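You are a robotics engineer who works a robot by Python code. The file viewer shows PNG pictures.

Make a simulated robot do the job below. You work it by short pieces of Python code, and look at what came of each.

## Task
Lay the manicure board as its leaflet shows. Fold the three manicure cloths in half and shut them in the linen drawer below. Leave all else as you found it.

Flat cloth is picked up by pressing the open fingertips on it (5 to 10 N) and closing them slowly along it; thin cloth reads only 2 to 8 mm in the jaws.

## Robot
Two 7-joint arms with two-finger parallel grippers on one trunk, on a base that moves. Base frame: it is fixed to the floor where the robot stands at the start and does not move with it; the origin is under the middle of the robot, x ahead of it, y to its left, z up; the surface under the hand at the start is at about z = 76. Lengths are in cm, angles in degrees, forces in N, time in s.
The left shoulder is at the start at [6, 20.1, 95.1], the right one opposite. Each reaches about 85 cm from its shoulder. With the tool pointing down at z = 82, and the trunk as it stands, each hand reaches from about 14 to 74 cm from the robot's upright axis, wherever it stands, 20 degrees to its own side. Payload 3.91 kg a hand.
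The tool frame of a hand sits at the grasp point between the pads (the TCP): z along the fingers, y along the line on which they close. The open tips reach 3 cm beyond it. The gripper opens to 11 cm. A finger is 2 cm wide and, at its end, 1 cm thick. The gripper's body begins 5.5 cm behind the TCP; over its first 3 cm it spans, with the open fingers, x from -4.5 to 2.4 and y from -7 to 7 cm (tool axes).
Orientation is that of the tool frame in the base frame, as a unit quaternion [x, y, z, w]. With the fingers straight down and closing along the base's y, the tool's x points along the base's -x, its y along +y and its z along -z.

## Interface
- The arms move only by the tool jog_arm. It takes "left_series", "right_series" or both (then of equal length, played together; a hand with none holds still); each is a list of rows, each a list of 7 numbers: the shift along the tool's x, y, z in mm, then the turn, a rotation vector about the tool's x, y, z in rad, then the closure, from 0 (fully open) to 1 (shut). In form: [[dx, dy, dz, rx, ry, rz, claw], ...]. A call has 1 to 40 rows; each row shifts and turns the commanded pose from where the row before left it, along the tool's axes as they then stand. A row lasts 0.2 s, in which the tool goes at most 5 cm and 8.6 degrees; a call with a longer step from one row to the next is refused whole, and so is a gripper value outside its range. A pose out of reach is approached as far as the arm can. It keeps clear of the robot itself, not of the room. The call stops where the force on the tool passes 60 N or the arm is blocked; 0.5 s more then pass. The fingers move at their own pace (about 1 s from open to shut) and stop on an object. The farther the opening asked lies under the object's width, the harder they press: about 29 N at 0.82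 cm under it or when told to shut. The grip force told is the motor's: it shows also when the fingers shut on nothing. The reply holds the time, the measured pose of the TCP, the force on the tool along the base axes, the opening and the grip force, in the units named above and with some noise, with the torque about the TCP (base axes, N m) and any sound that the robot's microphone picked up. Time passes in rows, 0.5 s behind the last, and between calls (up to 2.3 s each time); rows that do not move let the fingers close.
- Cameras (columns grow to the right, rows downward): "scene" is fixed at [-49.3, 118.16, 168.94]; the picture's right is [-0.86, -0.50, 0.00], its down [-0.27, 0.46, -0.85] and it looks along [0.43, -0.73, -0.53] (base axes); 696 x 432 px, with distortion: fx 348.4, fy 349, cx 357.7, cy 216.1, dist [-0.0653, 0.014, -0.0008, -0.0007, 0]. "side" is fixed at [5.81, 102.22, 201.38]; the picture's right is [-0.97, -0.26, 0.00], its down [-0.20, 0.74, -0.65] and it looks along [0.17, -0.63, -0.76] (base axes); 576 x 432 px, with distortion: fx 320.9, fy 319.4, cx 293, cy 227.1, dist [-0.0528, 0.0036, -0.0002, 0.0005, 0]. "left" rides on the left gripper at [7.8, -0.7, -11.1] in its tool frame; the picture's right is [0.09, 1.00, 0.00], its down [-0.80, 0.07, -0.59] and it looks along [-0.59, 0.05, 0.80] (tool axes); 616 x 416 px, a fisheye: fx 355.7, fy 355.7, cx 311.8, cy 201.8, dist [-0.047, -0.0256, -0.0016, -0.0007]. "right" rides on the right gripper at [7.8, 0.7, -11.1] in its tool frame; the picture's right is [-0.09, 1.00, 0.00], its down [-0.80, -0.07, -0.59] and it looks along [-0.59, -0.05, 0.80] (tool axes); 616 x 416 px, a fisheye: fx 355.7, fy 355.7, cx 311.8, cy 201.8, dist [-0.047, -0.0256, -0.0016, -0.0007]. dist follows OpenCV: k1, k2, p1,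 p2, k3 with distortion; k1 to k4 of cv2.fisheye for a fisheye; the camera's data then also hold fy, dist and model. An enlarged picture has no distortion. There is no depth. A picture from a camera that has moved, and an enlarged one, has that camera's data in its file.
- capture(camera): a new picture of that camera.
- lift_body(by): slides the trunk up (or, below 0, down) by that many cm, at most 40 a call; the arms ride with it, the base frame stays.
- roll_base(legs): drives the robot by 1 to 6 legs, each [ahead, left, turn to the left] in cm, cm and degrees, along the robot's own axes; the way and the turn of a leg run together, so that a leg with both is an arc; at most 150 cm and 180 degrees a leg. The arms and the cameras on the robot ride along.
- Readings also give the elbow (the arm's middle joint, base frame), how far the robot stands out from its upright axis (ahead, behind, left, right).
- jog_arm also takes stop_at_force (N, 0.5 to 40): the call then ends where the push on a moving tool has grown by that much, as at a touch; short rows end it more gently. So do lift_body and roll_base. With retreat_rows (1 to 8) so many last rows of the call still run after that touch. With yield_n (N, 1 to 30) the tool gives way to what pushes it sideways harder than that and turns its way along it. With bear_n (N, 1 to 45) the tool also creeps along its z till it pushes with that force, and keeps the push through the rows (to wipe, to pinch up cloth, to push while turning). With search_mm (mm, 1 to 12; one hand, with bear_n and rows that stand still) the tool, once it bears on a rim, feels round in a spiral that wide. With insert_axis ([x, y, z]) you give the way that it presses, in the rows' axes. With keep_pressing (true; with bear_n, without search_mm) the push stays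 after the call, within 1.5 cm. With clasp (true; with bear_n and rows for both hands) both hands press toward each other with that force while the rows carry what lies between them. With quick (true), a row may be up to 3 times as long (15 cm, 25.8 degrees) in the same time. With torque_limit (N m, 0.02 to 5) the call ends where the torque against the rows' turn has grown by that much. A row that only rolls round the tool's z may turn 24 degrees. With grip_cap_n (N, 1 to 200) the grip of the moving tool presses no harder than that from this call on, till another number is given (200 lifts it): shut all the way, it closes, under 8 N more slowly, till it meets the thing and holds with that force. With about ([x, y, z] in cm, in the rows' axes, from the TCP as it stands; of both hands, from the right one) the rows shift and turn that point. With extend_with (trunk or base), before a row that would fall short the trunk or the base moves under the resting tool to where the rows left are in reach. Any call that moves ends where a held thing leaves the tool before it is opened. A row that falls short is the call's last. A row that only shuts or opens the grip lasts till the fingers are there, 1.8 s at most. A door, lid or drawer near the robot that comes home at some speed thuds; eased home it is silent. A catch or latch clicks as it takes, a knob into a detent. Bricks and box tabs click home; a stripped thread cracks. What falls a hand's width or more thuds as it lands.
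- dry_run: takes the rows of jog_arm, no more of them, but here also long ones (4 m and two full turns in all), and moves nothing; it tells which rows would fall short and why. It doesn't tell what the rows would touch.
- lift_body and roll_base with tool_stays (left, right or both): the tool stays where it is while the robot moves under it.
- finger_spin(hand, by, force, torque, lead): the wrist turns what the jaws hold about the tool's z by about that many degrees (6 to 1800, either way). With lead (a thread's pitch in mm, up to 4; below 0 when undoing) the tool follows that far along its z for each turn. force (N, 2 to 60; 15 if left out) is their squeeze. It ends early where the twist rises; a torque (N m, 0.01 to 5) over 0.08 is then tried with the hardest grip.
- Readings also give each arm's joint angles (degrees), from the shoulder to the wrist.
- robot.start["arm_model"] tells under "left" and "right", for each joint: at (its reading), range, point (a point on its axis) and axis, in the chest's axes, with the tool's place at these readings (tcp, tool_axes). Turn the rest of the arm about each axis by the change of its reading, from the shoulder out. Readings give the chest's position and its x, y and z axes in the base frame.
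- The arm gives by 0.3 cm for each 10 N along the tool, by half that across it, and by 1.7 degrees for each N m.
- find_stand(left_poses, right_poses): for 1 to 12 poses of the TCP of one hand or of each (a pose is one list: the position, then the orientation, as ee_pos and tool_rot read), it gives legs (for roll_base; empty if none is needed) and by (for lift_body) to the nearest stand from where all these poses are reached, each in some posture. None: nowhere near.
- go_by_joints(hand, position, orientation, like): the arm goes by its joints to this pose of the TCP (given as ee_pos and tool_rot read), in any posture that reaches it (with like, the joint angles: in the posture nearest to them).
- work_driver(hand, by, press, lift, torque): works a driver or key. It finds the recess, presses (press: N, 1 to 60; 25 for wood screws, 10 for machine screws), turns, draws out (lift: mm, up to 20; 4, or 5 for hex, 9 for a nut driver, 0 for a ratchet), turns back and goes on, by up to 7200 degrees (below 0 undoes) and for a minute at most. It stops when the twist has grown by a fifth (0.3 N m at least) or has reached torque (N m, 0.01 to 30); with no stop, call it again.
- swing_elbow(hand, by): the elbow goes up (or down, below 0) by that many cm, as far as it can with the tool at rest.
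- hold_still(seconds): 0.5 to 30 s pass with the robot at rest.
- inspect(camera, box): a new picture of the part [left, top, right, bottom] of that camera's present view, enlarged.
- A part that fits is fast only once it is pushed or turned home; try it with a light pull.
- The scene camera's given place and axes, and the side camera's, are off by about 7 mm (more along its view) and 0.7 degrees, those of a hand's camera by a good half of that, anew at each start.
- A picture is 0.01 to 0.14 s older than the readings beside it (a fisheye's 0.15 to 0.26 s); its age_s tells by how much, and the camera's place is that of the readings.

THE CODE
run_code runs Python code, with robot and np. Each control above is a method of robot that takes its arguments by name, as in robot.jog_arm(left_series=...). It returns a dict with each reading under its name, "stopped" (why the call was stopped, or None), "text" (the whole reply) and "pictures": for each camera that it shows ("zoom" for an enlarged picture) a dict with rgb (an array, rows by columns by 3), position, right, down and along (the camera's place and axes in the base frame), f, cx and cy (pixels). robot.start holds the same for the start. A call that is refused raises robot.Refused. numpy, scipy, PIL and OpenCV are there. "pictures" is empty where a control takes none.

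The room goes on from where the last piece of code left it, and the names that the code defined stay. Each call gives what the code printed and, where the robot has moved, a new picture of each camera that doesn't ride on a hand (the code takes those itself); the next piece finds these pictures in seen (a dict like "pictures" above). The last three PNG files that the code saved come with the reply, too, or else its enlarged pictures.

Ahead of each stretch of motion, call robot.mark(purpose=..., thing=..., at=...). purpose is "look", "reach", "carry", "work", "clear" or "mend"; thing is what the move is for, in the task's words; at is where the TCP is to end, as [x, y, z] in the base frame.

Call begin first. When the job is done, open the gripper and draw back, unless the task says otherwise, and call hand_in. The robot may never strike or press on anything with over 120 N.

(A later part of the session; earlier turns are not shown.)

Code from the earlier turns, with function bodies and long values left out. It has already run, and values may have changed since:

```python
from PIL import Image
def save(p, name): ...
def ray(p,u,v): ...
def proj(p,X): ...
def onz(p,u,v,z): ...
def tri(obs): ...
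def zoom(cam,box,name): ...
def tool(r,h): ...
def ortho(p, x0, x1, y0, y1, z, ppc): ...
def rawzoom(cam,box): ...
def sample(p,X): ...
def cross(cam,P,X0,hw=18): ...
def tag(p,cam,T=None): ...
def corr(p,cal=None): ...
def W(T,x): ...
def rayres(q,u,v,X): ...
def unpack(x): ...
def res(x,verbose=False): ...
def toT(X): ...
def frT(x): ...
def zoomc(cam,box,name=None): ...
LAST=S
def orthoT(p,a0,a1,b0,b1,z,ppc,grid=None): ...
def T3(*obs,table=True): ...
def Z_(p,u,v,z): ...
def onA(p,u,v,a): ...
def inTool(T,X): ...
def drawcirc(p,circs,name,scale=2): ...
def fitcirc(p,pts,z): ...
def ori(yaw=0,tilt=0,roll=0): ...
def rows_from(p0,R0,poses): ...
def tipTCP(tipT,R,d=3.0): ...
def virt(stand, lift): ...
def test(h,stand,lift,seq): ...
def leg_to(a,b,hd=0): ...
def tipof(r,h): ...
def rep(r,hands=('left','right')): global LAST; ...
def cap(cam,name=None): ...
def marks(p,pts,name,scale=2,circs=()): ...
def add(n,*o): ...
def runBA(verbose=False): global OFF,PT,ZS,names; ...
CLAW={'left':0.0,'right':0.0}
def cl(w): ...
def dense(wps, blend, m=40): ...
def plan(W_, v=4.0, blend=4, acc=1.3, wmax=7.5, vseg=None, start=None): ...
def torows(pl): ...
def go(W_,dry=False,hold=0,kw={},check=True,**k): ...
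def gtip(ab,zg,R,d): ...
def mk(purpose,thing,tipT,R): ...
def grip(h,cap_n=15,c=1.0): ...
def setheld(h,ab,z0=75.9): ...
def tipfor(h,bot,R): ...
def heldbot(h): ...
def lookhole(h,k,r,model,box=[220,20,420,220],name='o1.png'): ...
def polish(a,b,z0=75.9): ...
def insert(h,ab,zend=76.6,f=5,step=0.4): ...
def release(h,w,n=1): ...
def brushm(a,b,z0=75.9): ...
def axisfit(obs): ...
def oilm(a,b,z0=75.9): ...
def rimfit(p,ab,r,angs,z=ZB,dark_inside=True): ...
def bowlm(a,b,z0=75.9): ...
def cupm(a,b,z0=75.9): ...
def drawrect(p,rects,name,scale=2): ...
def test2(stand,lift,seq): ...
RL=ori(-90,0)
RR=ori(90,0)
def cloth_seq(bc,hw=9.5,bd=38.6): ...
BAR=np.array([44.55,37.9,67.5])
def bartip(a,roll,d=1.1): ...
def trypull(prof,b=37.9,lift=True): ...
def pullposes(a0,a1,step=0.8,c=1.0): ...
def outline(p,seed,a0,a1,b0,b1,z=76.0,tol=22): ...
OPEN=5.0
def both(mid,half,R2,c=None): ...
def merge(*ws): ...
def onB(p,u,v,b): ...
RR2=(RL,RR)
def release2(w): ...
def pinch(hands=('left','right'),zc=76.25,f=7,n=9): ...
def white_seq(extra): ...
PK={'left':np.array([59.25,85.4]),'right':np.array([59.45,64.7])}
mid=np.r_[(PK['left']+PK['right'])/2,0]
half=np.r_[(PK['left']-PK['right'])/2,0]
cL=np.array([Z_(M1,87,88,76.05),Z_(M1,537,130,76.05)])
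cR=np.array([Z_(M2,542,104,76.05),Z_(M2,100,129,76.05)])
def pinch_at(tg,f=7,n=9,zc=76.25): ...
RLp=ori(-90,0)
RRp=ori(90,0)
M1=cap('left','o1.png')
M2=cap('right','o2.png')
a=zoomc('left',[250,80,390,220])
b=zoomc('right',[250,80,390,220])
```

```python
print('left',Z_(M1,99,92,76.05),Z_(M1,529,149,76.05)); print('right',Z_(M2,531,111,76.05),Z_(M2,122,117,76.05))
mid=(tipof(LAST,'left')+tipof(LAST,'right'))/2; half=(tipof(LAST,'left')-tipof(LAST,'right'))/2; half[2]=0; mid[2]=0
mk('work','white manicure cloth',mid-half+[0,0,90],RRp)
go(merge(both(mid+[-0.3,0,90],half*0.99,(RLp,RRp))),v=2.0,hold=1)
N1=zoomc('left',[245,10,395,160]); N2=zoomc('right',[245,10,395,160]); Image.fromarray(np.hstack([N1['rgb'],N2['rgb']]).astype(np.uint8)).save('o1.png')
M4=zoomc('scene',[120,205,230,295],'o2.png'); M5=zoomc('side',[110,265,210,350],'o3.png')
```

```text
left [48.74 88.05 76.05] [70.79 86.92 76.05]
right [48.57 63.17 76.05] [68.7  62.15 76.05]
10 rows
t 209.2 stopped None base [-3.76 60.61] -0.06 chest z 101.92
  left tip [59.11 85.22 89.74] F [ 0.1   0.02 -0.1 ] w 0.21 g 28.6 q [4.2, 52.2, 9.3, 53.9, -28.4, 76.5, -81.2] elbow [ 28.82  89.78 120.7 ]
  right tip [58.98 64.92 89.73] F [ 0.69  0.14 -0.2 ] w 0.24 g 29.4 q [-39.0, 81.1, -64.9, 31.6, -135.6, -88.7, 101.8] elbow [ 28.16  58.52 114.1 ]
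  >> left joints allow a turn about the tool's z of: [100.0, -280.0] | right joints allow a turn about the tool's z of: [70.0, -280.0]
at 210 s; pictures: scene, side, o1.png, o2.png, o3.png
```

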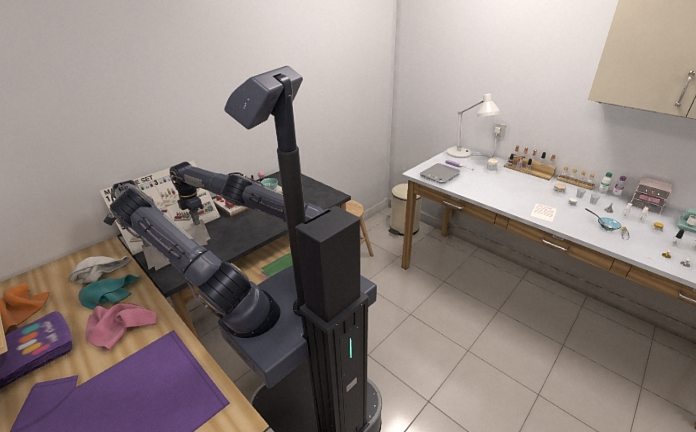

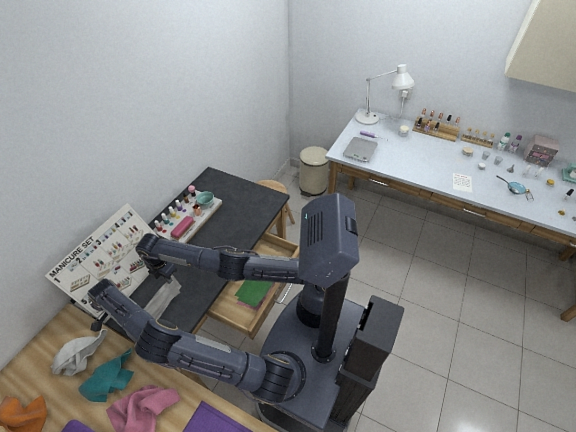

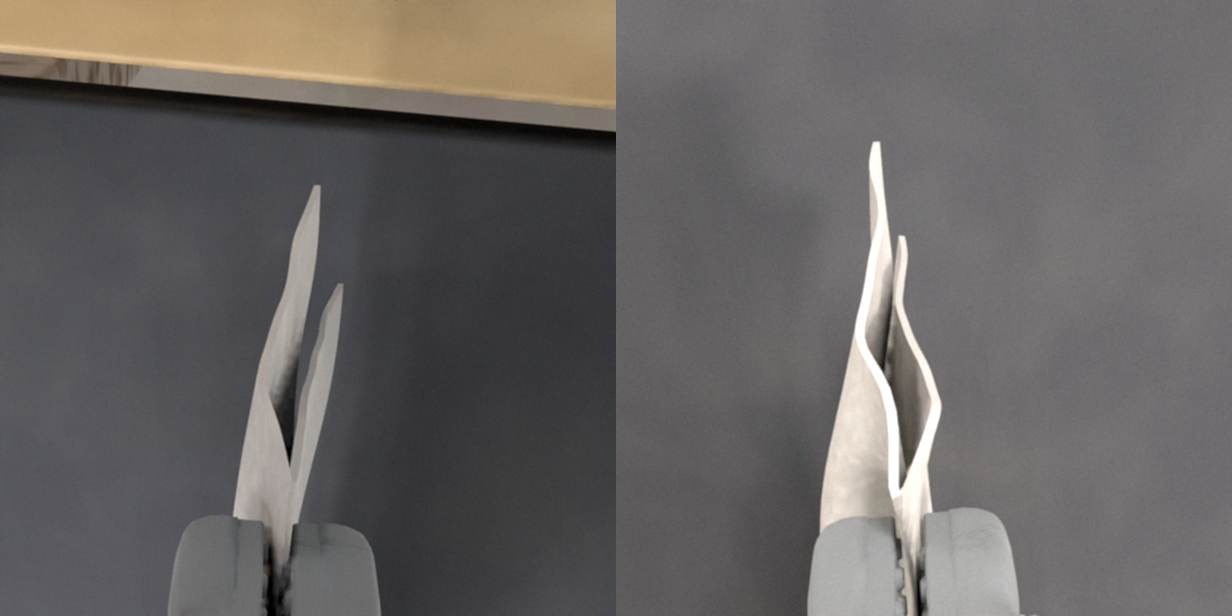

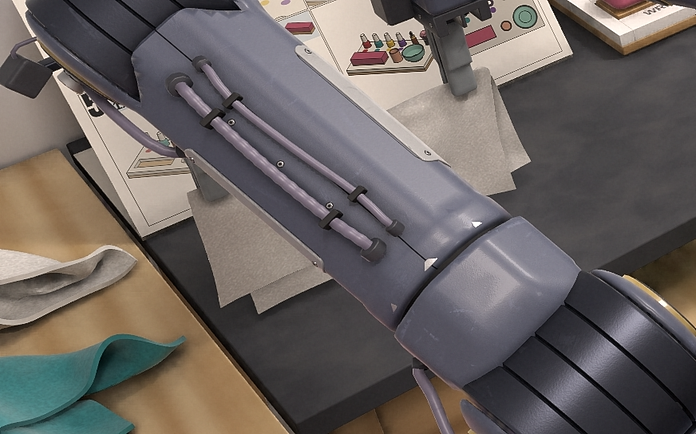

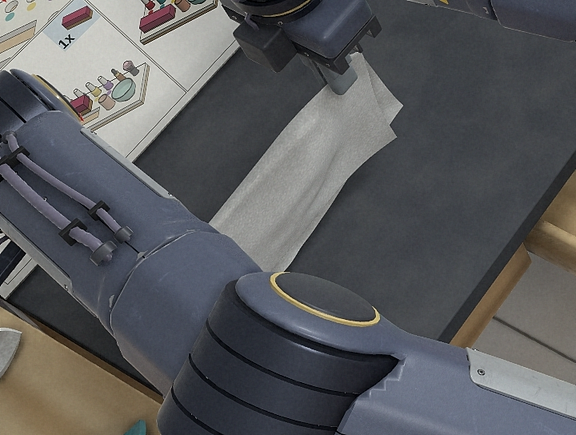

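```python
print('L near',T3((N1,317,186),(M4,220,307)),'L far',T3((N1,340,284),(M4,259,315)))
print('R far',T3((N2,876-616,143),(M4,531,162),(M5,403,106)),'R near',T3((N2,902-616,237),(M4,515,189),(M5,396,137)))
print('tops',T3((M4,489,68),(M5,357,53),(N2,897-616,495)),onA(M4,187,193,59.1))
```

```text
L near (array([59.63, 87.98, 78.86]), [0.08, 0.08]) L far (array([60.48, 85.46, 75.86]), [0.05, 0.05])
R far (array([59.19, 61.03, 79.47]), [0.42, 0.31, 0.13]) R near (array([58.87, 63.13, 77.71]), [0.4, 0.27, 0.15])
tops (array([58.79, 62.58, 90.88]), [0.52, 0.16, 0.67]) [59.1  86.92 90.42]
at 210 s; pictures: none, as the robot has not moved
```

```python
BD3=45.0; hs_=np.array([0,np.linalg.norm(half)*0.99-0.05,0]); hz=hs_+[0,0,-0.35]
Wc=merge(both(mid+[-2,-2.5,91.6],half*0.99,(RLp,RRp)),both([43.6,BD3,91.2],hs_,RR2),both([43.3,BD3,79.4],hs_,RR2),both([41.9,BD3,77.7],hs_,RR2),both([30.9,BD3,66.8],hz,RR2))
mk('carry','white manicure cloth',np.array([30.9,BD3,66.8])-hz,RR)
go(Wc,blend=[0,2,4,1.0,1.0,0],v=3.0,vseg=[3,3,2,1.3,1.3],acc=0.8)
M1=cap('left','o1.png'); M2=cap('right','o2.png'); M3=zoomc('side',[205,255,295,340],'o3.png')
```

```text
34 rows
t 217.7 stopped None base [-3.76 60.61] -0.06 chest z 101.89
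  left tip [30.98 55.04 66.24] F [-0.06 -0.22  0.2 ] w 0.21 g 29.4 q [-37.6, 71.2, -3.1, 103.6, -38.7, 21.2, -15.7] elbow [ 27.5   66.24 118.8 ]
  right tip [30.9  35.16 66.9 ] F [ 0.06 -0.29  0.3 ] w 0.24 g 28.8 q [-10.1, 55.7, -31.9, 122.7, -114.6, -6.9, 16.5] elbow [ 29.67  38.62 121.5 ]
  >> left joints allow a turn about the tool's z of: [180.0, -270.0] | right joints allow a turn about the tool's z of: [170.0, -230.0]
at 218 s; pictures: scene, side, o1.png, o2.png, o3.png
```

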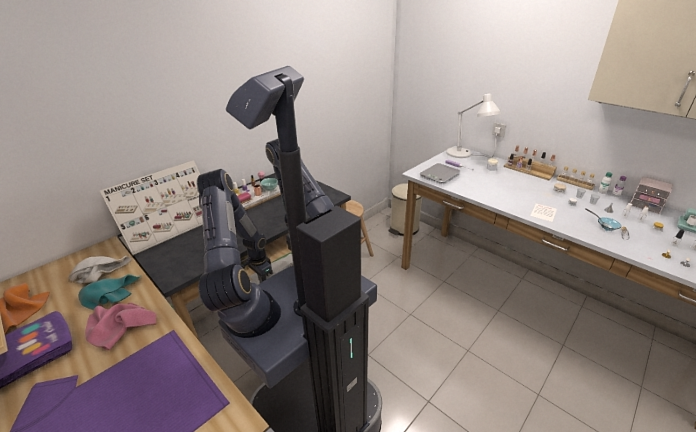

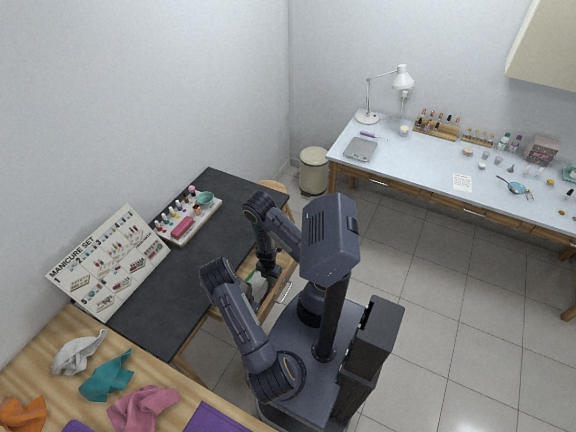

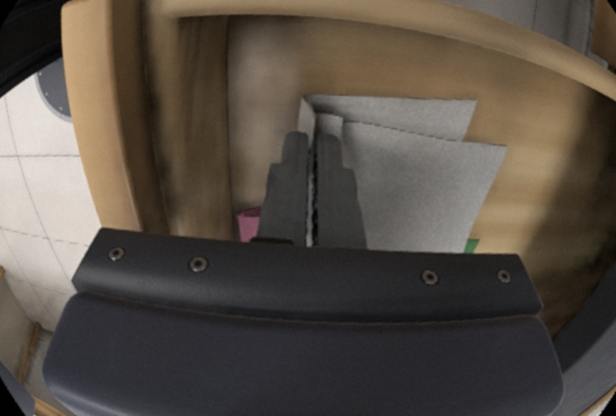

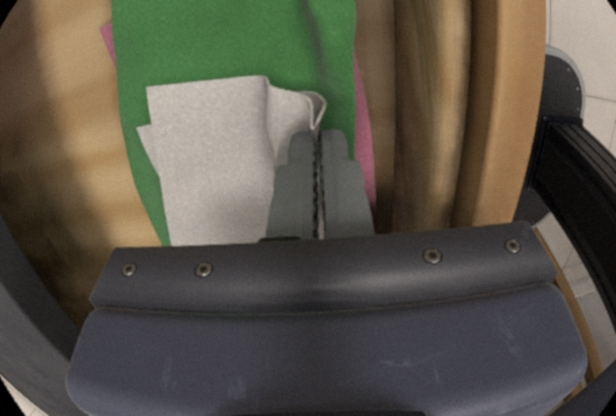

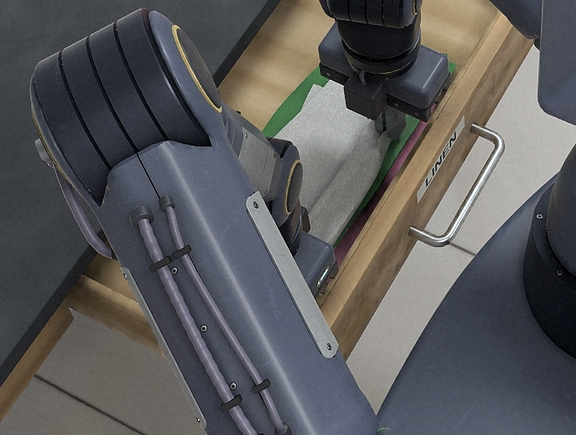

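```python
mk('clear','white manicure cloth',np.array([33,BD3,79])-hs_,RR)
release2(3.0)
go(merge(both([30.9,BD3,72.5],hz,RR2),both([33,BD3,78],hs_,RR2)),blend=3,v=3,hold=1)
N1=zoomc('left',[215,0,445,190]); N2=zoomc('right',[175,0,405,190]); Image.fromarray(np.hstack([N1['rgb'],N2['rgb']]).astype(np.uint8)).save('o1.png')
Image.fromarray(np.hstack([np.asarray(orthoT(N1,24,46,45,63,65.3,35,2)),np.asarray(orthoT(N2,24,46,27,45,66.2,35,2))])).save('o2.png')
M3=zoomc('side',[215,262,295,330],'o3.png')
```

```text
t 218.4 stopped None base [-3.76 60.61] -0.06 chest z 101.89
  left tip [30.99 55.05 66.29] F [-0.47 -0.2   0.2 ] w 3.01 g 0.1 q [-37.5, 71.1, -3.0, 103.6, -38.6, 21.4, -15.8] elbow [ 27.5   66.24 118.9 ]
  right tip [30.93 35.2  66.94] F [ 0.35 -0.23  0.4 ] w 3.04 g 0.1 q [-10.4, 55.8, -32.3, 122.7, -114.7, -7.3, 16.7] elbow [ 29.63  38.81 121.5 ]
  >> left joints allow a turn about the tool's z of: [180.0, -270.0] | right joints allow a turn about the tool's z of: [170.0, -230.0]
8 rows
t 220.3 stopped None base [-3.76 60.61] -0.06 chest z 101.89
  left tip [33. 55. 78.] F [-0.02  0.1  -0.1 ] w 3.01 g 0.0 q [-34.6, 54.4, 5.0, 103.9, -33.0, 39.5, -23.2] elbow [ 24.81  72.94 125.8 ]
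  right tip [32.91 35.02 77.97] F [0.16 0.24 0.3 ] w 3.04 g 0.0 q [-39.2, 50.7, -63.5, 123.3, -131.3, -32.9, 36.6] elbow [ 22.4   48.77 127.7 ]
  >> left joints allow a turn about the tool's z of: [170.0, -260.0] | right joints allow a turn about the tool's z of: [110.0, -230.0]
at 220 s; pictures: scene, side, o1.png, o2.png, o3.png
```

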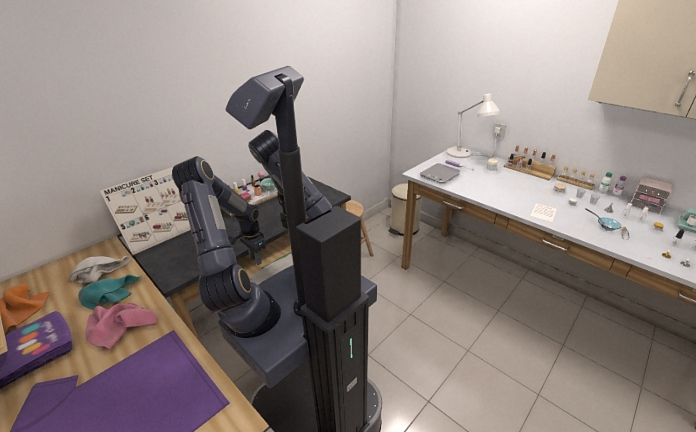

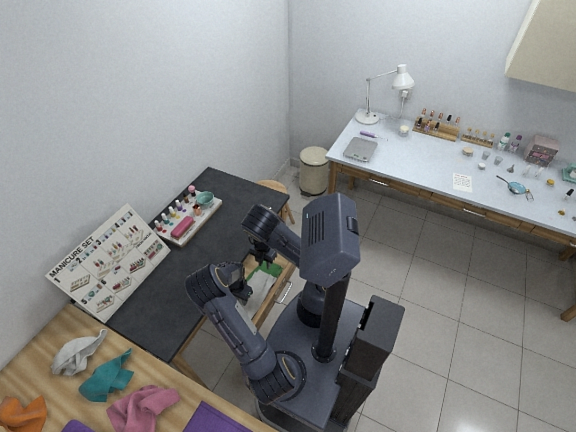

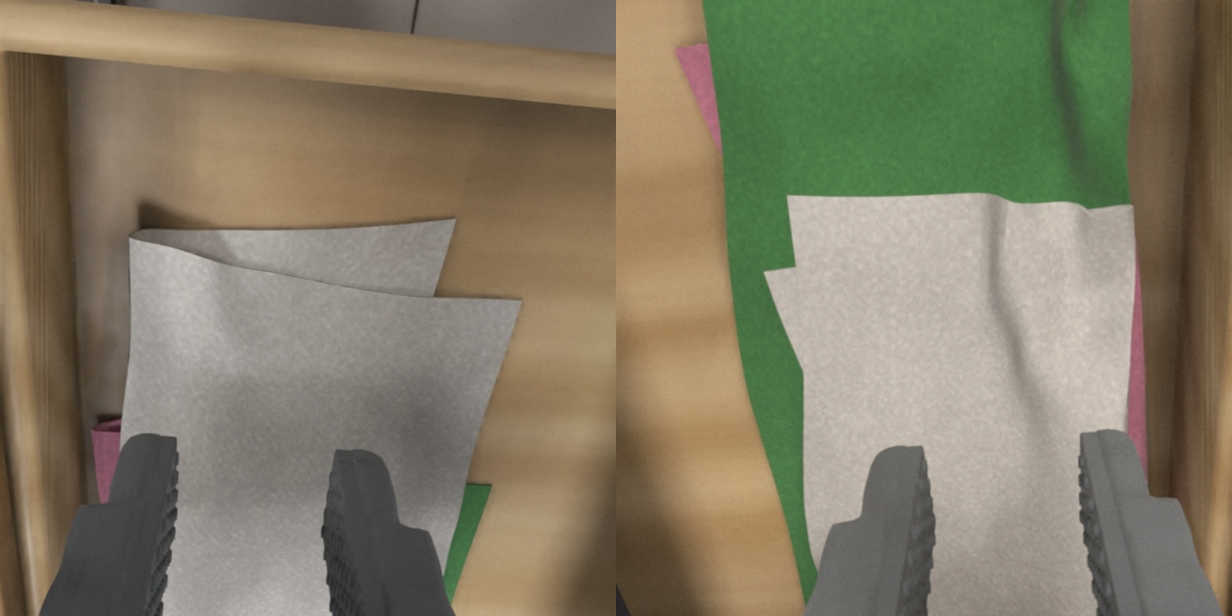

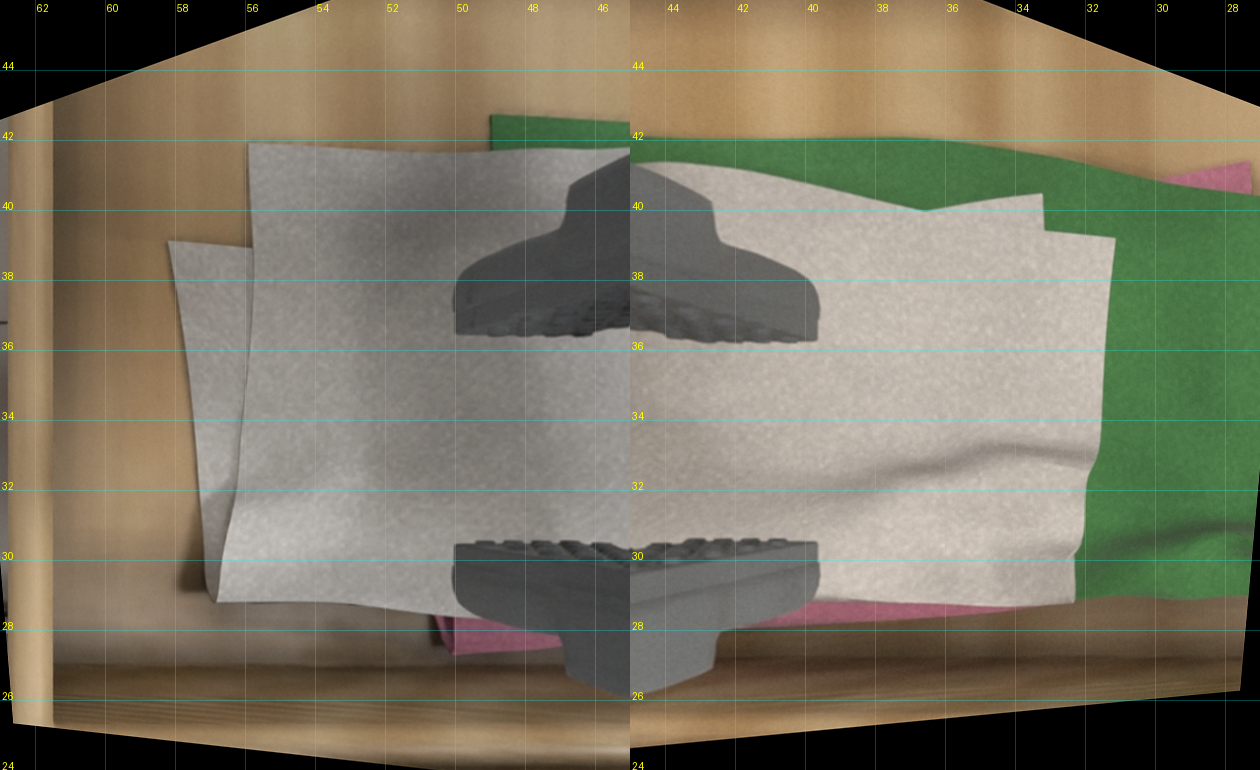

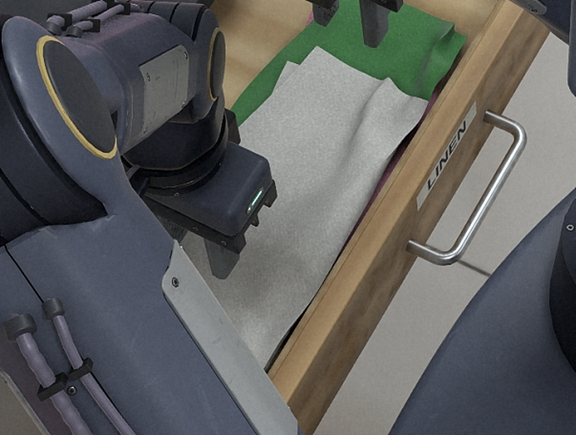

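```python
Rs=ori(-90,0,24); print(toT(Rs.apply([0,0,1])))
s0=np.array([41.7,54.2,65.9]); gH,RH=bartip(20.6,3); r0=tipof(LAST,'right')
mk('mend','white manicure cloth',s0,Rs)
go({'left':[([38.5,54.4,72],Rs,1.0),(s0,Rs,1.0)],'right':[((r0+gH+[0,0,11])/2,RR,cl(2.2)),(gH+[0,0,11],RH,cl(2.0))]},blend=3,v=2.5,hold=1)
M1=cap('left','o1.png'); M2=cap('right','o2.png')
```

```text
[ 0.41  0.   -0.91]
9 rows
t 222.2 stopped None base [-3.76 60.61] -0.06 chest z 101.88
  left tip [41.71 54.11 65.8 ] F [-0.35  0.23 -0.2 ] w 0.0 g 20.7 q [-58.8, 82.4, -29.5, 98.3, -48.3, 2.0, 8.3] elbow [ 19.51  55.42 115.9 ]
  right tip [20.59 37.75 77.43] F [0.43 0.39 0.7 ] w 2.03 g 0.0 q [-42.6, 41.2, -58.5, 145.1, -126.2, -17.0, 29.3] elbow [ 18.56  46.04 131.  ]
  >> left joints allow a turn about the tool's z of: [210.0, -260.0] | right joints allow a turn about the tool's z of: [30.0, -230.0]
at 222 s; pictures: scene, side, o1.png, o2.png
```

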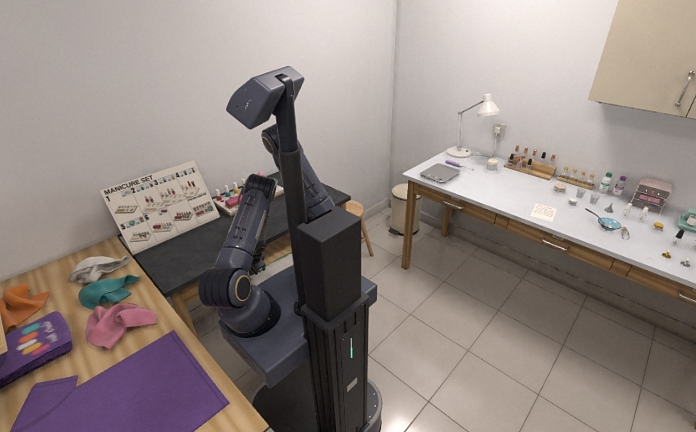

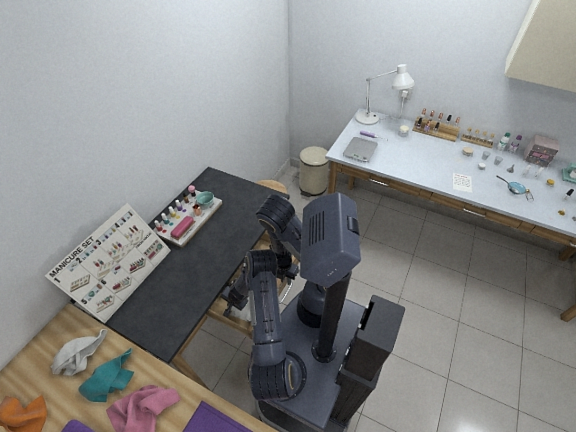

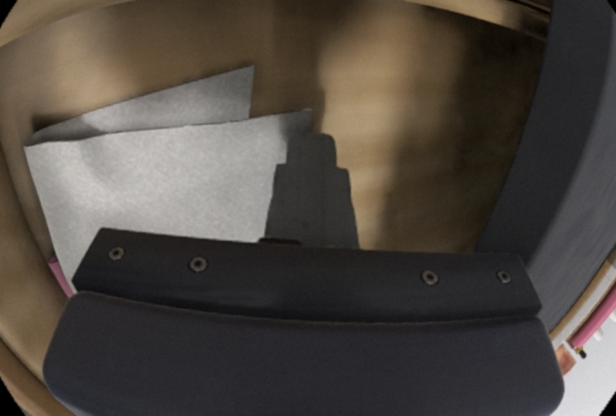

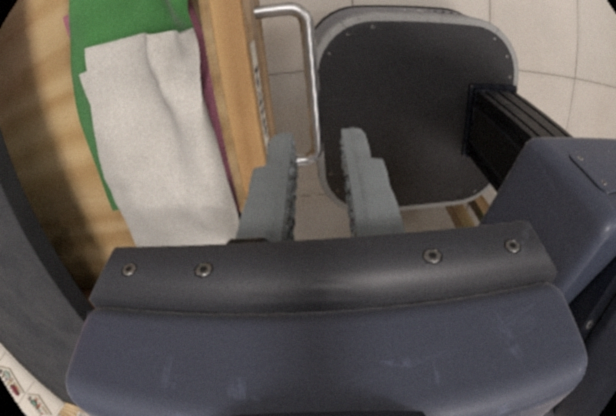

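```python
p,R=tool(LAST,'left'); t=tipof(LAST,'left')
mk('mend','white manicure cloth',t+[-1.9,2.0,-0.5],R)
P=[p+frT([-0.4,0,-0.2]),p+frT([-0.45,0,-0.4])]; P+=[P[-1]]*4; P+=[P[-1]+frT(np.array([-1.5,2.0,0])*k/7) for k in range(1,8)]
rep(robot.jog_arm(left_series=rows_from(p,R,[(q,R,1.0) for q in P]),bear_n=3),['left'])
M1=cap('left','o1.png'); M2=cap('right','o2.png')
```

```text
t 225.3 stopped None base [-3.76 60.61] -0.06 chest z 101.88
  left tip [40.06 55.92 65.13] F [ 0.3  -1.47  6.6 ] w 0.0 g 22.0 q [-63.7, 85.5, -34.7, 103.2, -45.3, -5.7, 10.1] elbow [ 17.06  53.39 114.8 ]
  >> left joints allow a turn about the tool's z of: [0.0, -350.0]
at 225 s; pictures: scene, side, o1.png, o2.png
```

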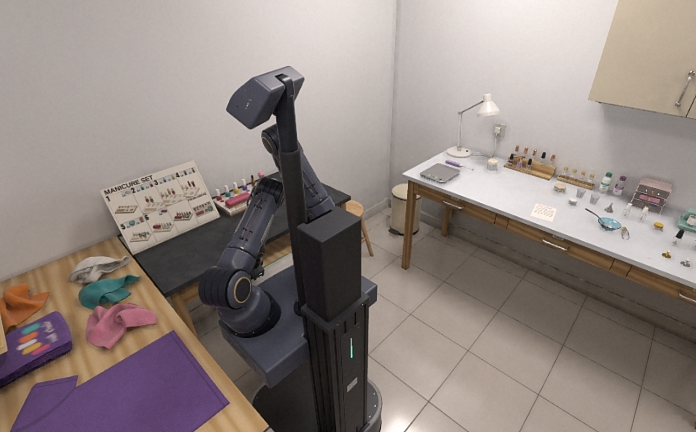

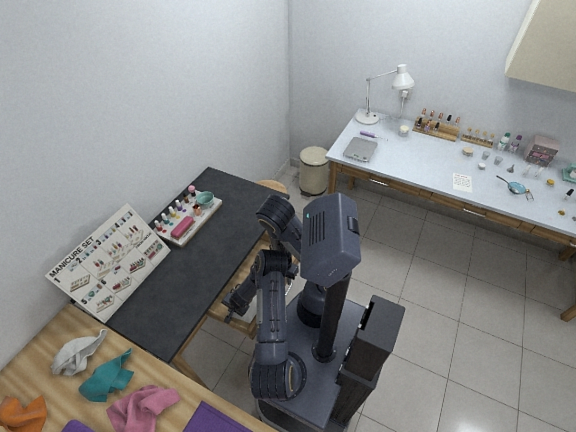

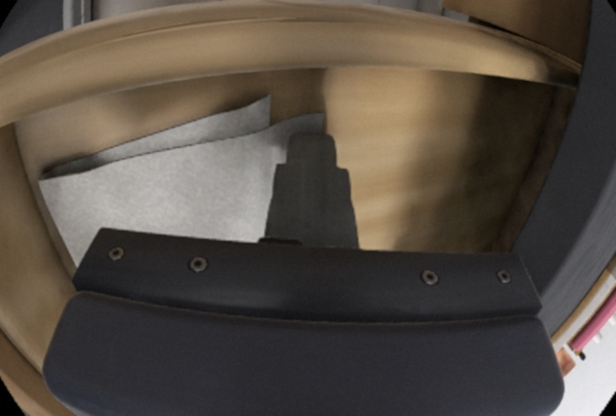

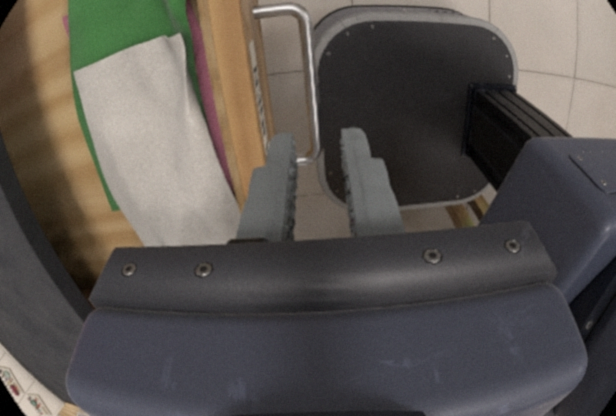

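```python
t=tipof(LAST,'left'); bk=toT(Rs.apply([0,0,-1]))
mk('clear','white manicure cloth',[35,60,80],RL)
go({'left':[(t+bk*5,Rs,None),([35,60,80],RL,cl(6))]},blend=3,v=3,hold=1)
N1=zoomc('left',[215,30,445,240]); N2=zoomc('right',[40,0,270,250]); Image.fromarray(np.hstack([N1['rgb'],N2['rgb']]).astype(np.uint8)).save('o1.png')
Image.fromarray(np.hstack([np.asarray(orthoT(N1,24,46,45,63,65.2,35,2)),np.asarray(orthoT(N2,24,46,27,45,66.2,35,2))])).save('o2.png')
M3=zoomc('side',[215,262,295,330],'o3.png')
```

```text
9 rows
t 228.0 stopped None base [-3.76 60.61] -0.06 chest z 101.93
  left tip [34.86 60.18 79.79] F [-0.04  0.2   0.  ] w 5.95 g 0.0 q [-34.9, 48.0, -4.6, 107.4, -22.6, 37.4, -38.6] elbow [ 22.74  75.07 128.1 ]
  >> left joints allow a turn about the tool's z of: [160.0, -260.0]
at 228 s; pictures: scene, side, o1.png, o2.png, o3.png
```

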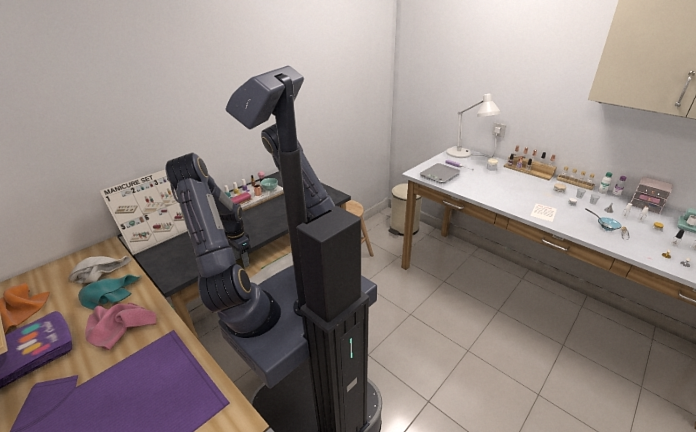

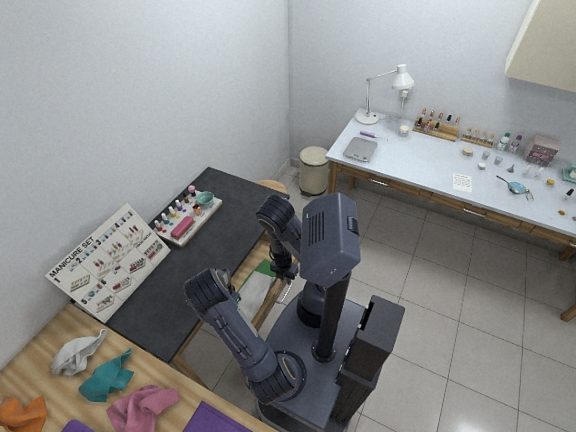

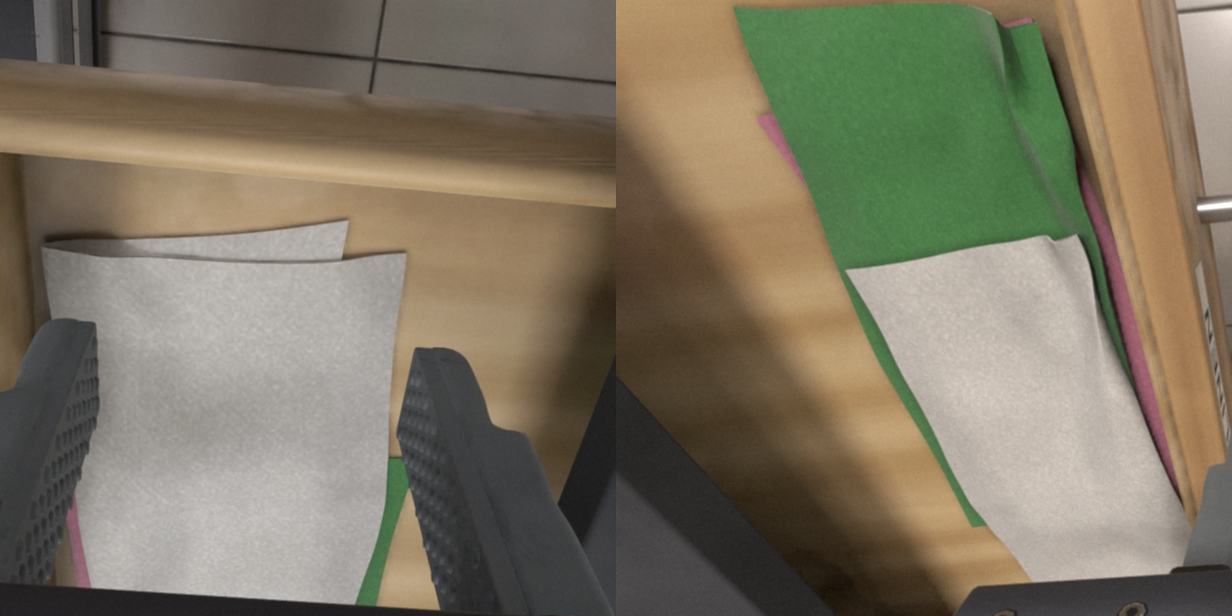

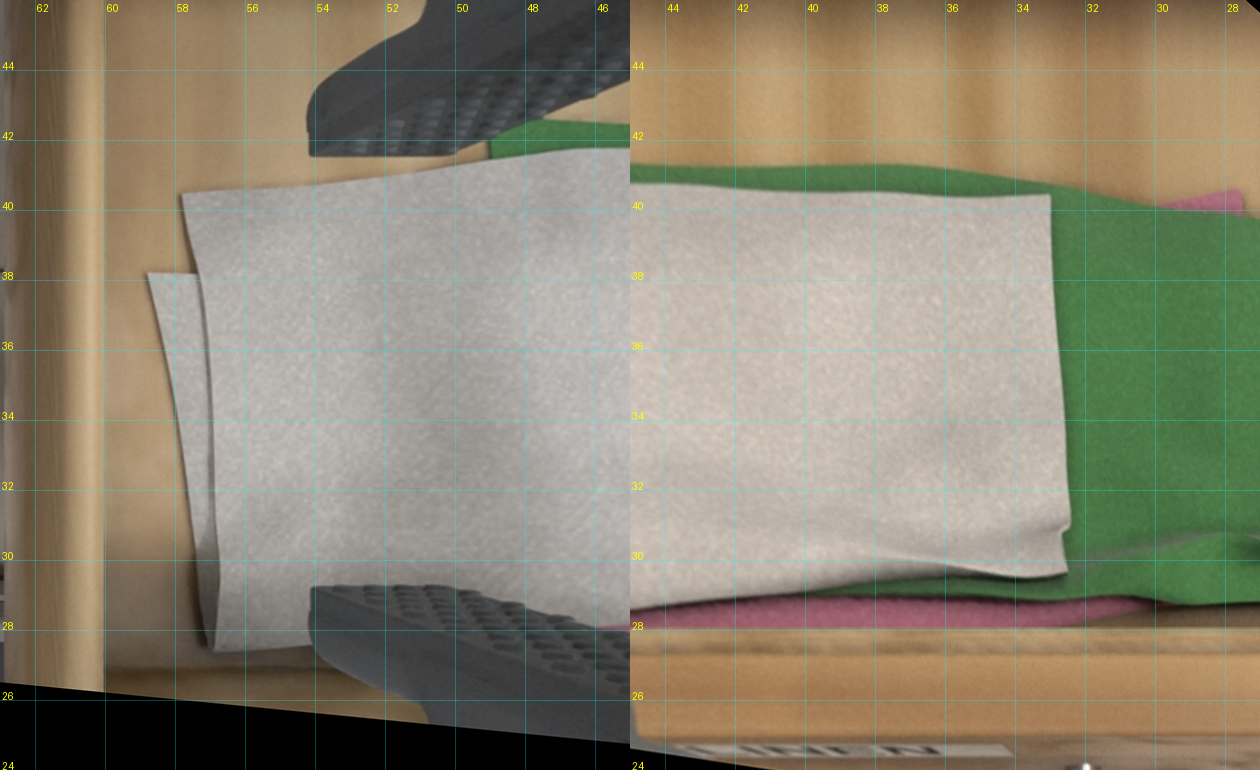

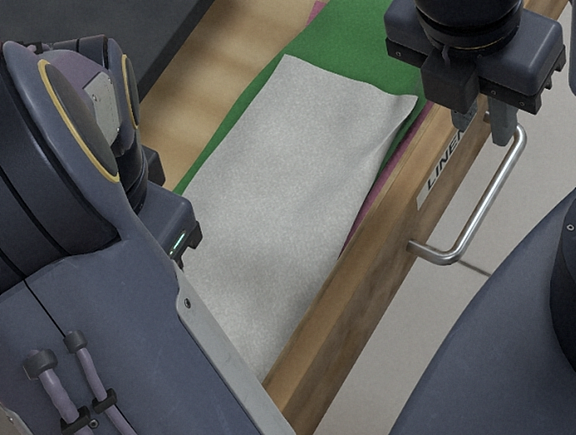

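```python
K5=zoomc('right',[230,0,400,180],'o1.png'); K4=cap('right')
print(Z_(K4,309,50,67.5),Z_(K4,314,130,67.5),Z_(K4,258,11,67.5))
def pushposes(a0,a1,c=1.0):
    As=np.r_[np.arange(a0+0.8,42.5,0.8),np.arange(42.8,a1+0.01,0.3)]; out=[]
    for a in As:
        r=np.interp(a,[20,25,28,31,34,37,41,44.55],[3,1,-1,-6,-15,-26,-39,-45]); p,R=bartip(a,r); out.append((tipTCP(p,R),R,c))
    return out
g,Rg_=bartip(20.6,3); ps=pushposes(20.6,45.2); print(len(ps))
print(robot.dry_run(right_series=rows_from(*tool(LAST,'right'),[(tipTCP(g,Rg_),Rg_,0.8)]+ps))['text'])
```

```text
[20.55 35.17 67.5 ] [20.69 41.36 67.5 ] [23.68 31.94 67.5 ]
36
right hand would fall short: row 31, 32, 33, 34, 35, 36, 37 (row 31: joint 5 at its end (1 is at the shoulder); short by 0.4 cm and 1.0 degrees; another posture of the arm reaches the last pose; with extend_with the robot looks for a place from which the rows are in reach)
at 228 s; pictures: scene, side, o1.png
```

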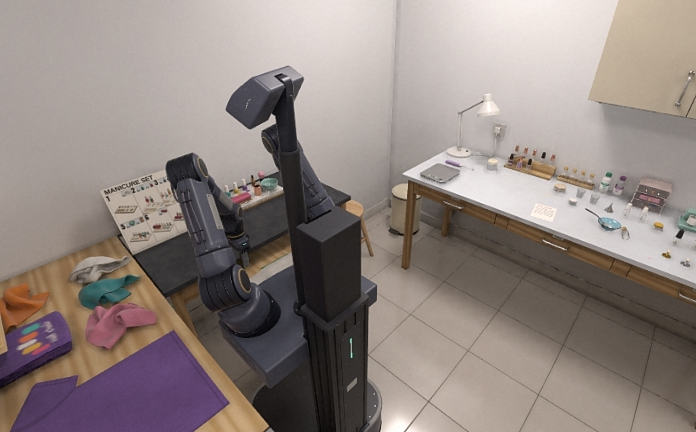

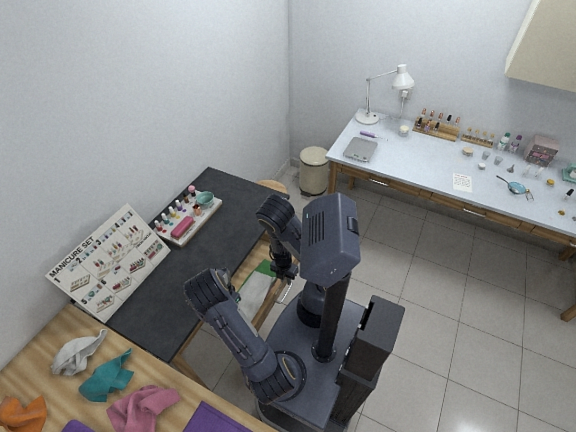

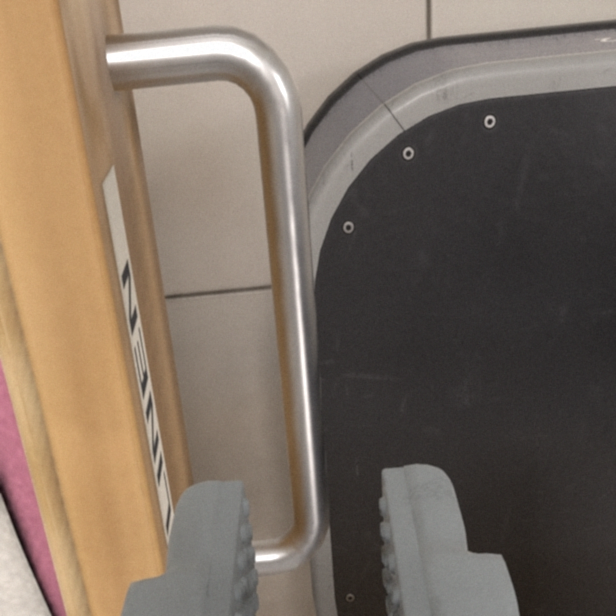

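```python
def pushposes(prof,b,a0=20.6,a1=45.15,c=1.0):
    As=np.r_[np.arange(a0+0.8,42.5,0.8),np.arange(42.8,a1+0.01,0.3)]; out=[]; BAR[1]=b
    for a in As:
        p,R=bartip(a,np.interp(a,*prof)); out.append((tipTCP(p,R),R,c))
    return out
PROF={'A':([20,25,28,31,34,37,41,44.55],[3,1,-1,-6,-15,-26,-39,-45]),
'B':([20,25,30,35,38,41,44.55],[3,2,0,-5,-15,-30,-42]),
'C':([20,25,28,32,36,40,44.55],[3,0,-6,-18,-30,-40,-42]),
'D':([20,25,30,35,38,41,44.55],[3,2,0,-8,-22,-40,-55])}
for b in (35,37.8,40.5):
    for k,pf in PROF.items():
        ps=pushposes(pf,b); g,Rg_=bartip(20.6,3); last=ps[-1]; out=(last[0]+last[1].apply([0,0,-7]),last[1],0.7)
        print(b,k,robot.dry_run(right_series=rows_from(*tool(LAST,'right'),[(tipTCP(g,Rg_),Rg_,0.8)]+ps+[out]))['text'][:150])
```

```text
35 A every row is in reach
35 B every row is in reach
35 C every row is in reach
35 D right hand would fall short: row 28, 29, 30, 31, 32, 33, 34, 35, 36, 37 (row 28: joint 5 at its end (1 is at the shoulder); short by 0.5 cm and 3.0 de
37.8 A right hand would fall short: row 31, 32, 33, 34, 35, 36, 37 (row 31: joint 5 at its end (1 is at the shoulder); short by 0.4 cm and 1.0 degrees; anoth
37.8 B every row is in reach
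37.8 C every row is in reach
37.8 D right hand would fall short: row 28, 29, 30, 31, 32, 33, 34, 35, 36, 37 (row 28: joint 5 at its end (1 is at the shoulder); short by 0.8 cm and 4.0 de
40.5 A right hand would fall short: row 29, 30, 31, 32, 33, 34, 35, 36, 37 (row 29: joint 5 at its end (1 is at the shoulder); short by 0.5 cm and 1.0 degree
40.5 B every row is in reach
40.5 C right hand would fall short: row 26 (row 26: joint 5 at its end (1 is at the shoulder); short by 0.4 cm and 1.0 degrees; another posture of the arm re
40.5 D right hand would fall short: row 28, 29, 30, 31, 32, 33, 34, 35, 36, 37 (row 28: joint 5 at its end (1 is at the shoulder); short by 0.9 cm and 5.0 de
at 228 s; pictures: scene, side
```

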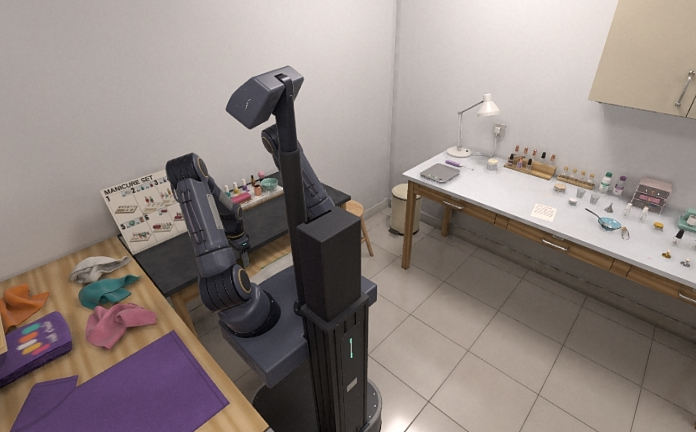

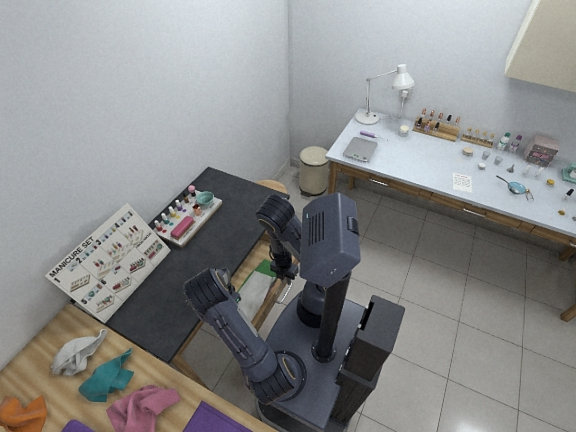

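```python
BAR[1]=36.3; g,Rg_=bartip(20.58,3); mk('reach','linen drawer handle',g,Rg_)
go({'right':[(g+[0.2,0,7.5],Rg_,cl(1.9)),(g,Rg_,cl(1.9))]},v=2.2,blend=2)
grip('right',15)
ps=pushposes(PROF['B'],36.3); print(robot.dry_run(right_series=rows_from(*tool(LAST,'right'),ps))['text'])
K4=cap('right','o1.png')
```

```text
7 rows
t 229.9 stopped None base [-3.76 60.61] -0.06 chest z 101.93
  right tip [20.41 36.29 66.34] F [0.57 0.22 0.5 ] w 2.03 g 0.0 q [17.3, 52.2, -5.3, 138.2, -130.7, 21.1, 22.2] elbow [ 27.67  25.96 118.7 ]
  >> right joints allow a turn about the tool's z of: [80.0, -210.0]
t 231.0 stopped None base [-3.76 60.61] -0.06 chest z 101.93
  right tip [20.49 36.31 66.41] F [ 0.79 -0.86  3.5 ] w 0.98 g 14.9 q [17.1, 52.1, -5.1, 138.3, -130.7, 21.4, 22.2] elbow [ 27.65  26.06 118.8 ]
  >> right joints allow a turn about the tool's z of: [80.0, -210.0]
every row is in reach
at 231 s; pictures: scene, side, o1.png
```

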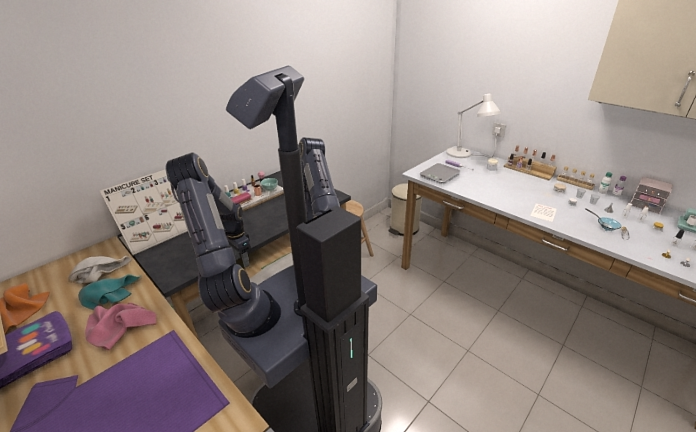

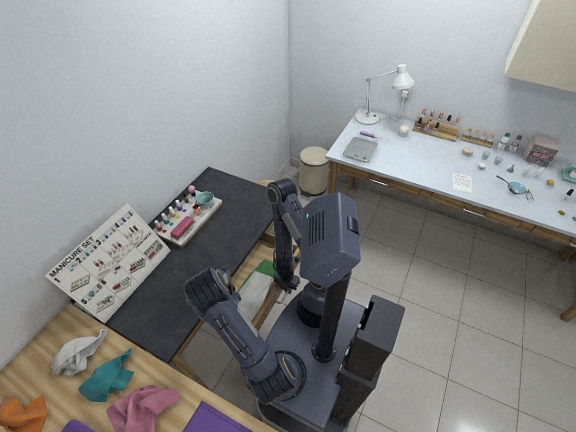

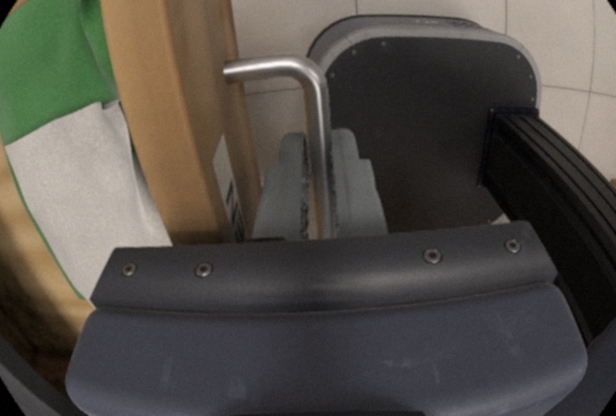

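```python
mk('work','linen drawer',*bartip(44.55,-42))
r=robot.jog_arm(right_series=rows_from(*tool(LAST,'right'),ps),stop_at_force=14); rep(r,['right'])
p,R=tool(LAST,'right'); print('bar',toT(p+R.apply([0,0,1.9])))
K4=cap('right','o1.png'); K5=cap('left','o2.png'); K6=zoomc('scene',[160,215,320,330],'o3.png')
```

```text
t 241.3 stopped None base [-3.77 60.61] -0.06 chest z 101.97
  right tip [45.25 36.24 66.75] F [-8.56  2.44  1.5 ] w 0.98 g 14.8 q [61.1, 77.9, 44.4, 119.5, -163.6, 53.7, 2.5] elbow [18.08 10.94 98.7 ]
  >> right joints allow a turn about the tool's z of: [220.0, -180.0] | heard: thud
bar [44.52 36.23 67.56]
at 241 s; pictures: scene, side, o1.png, o2.png, o3.png
```

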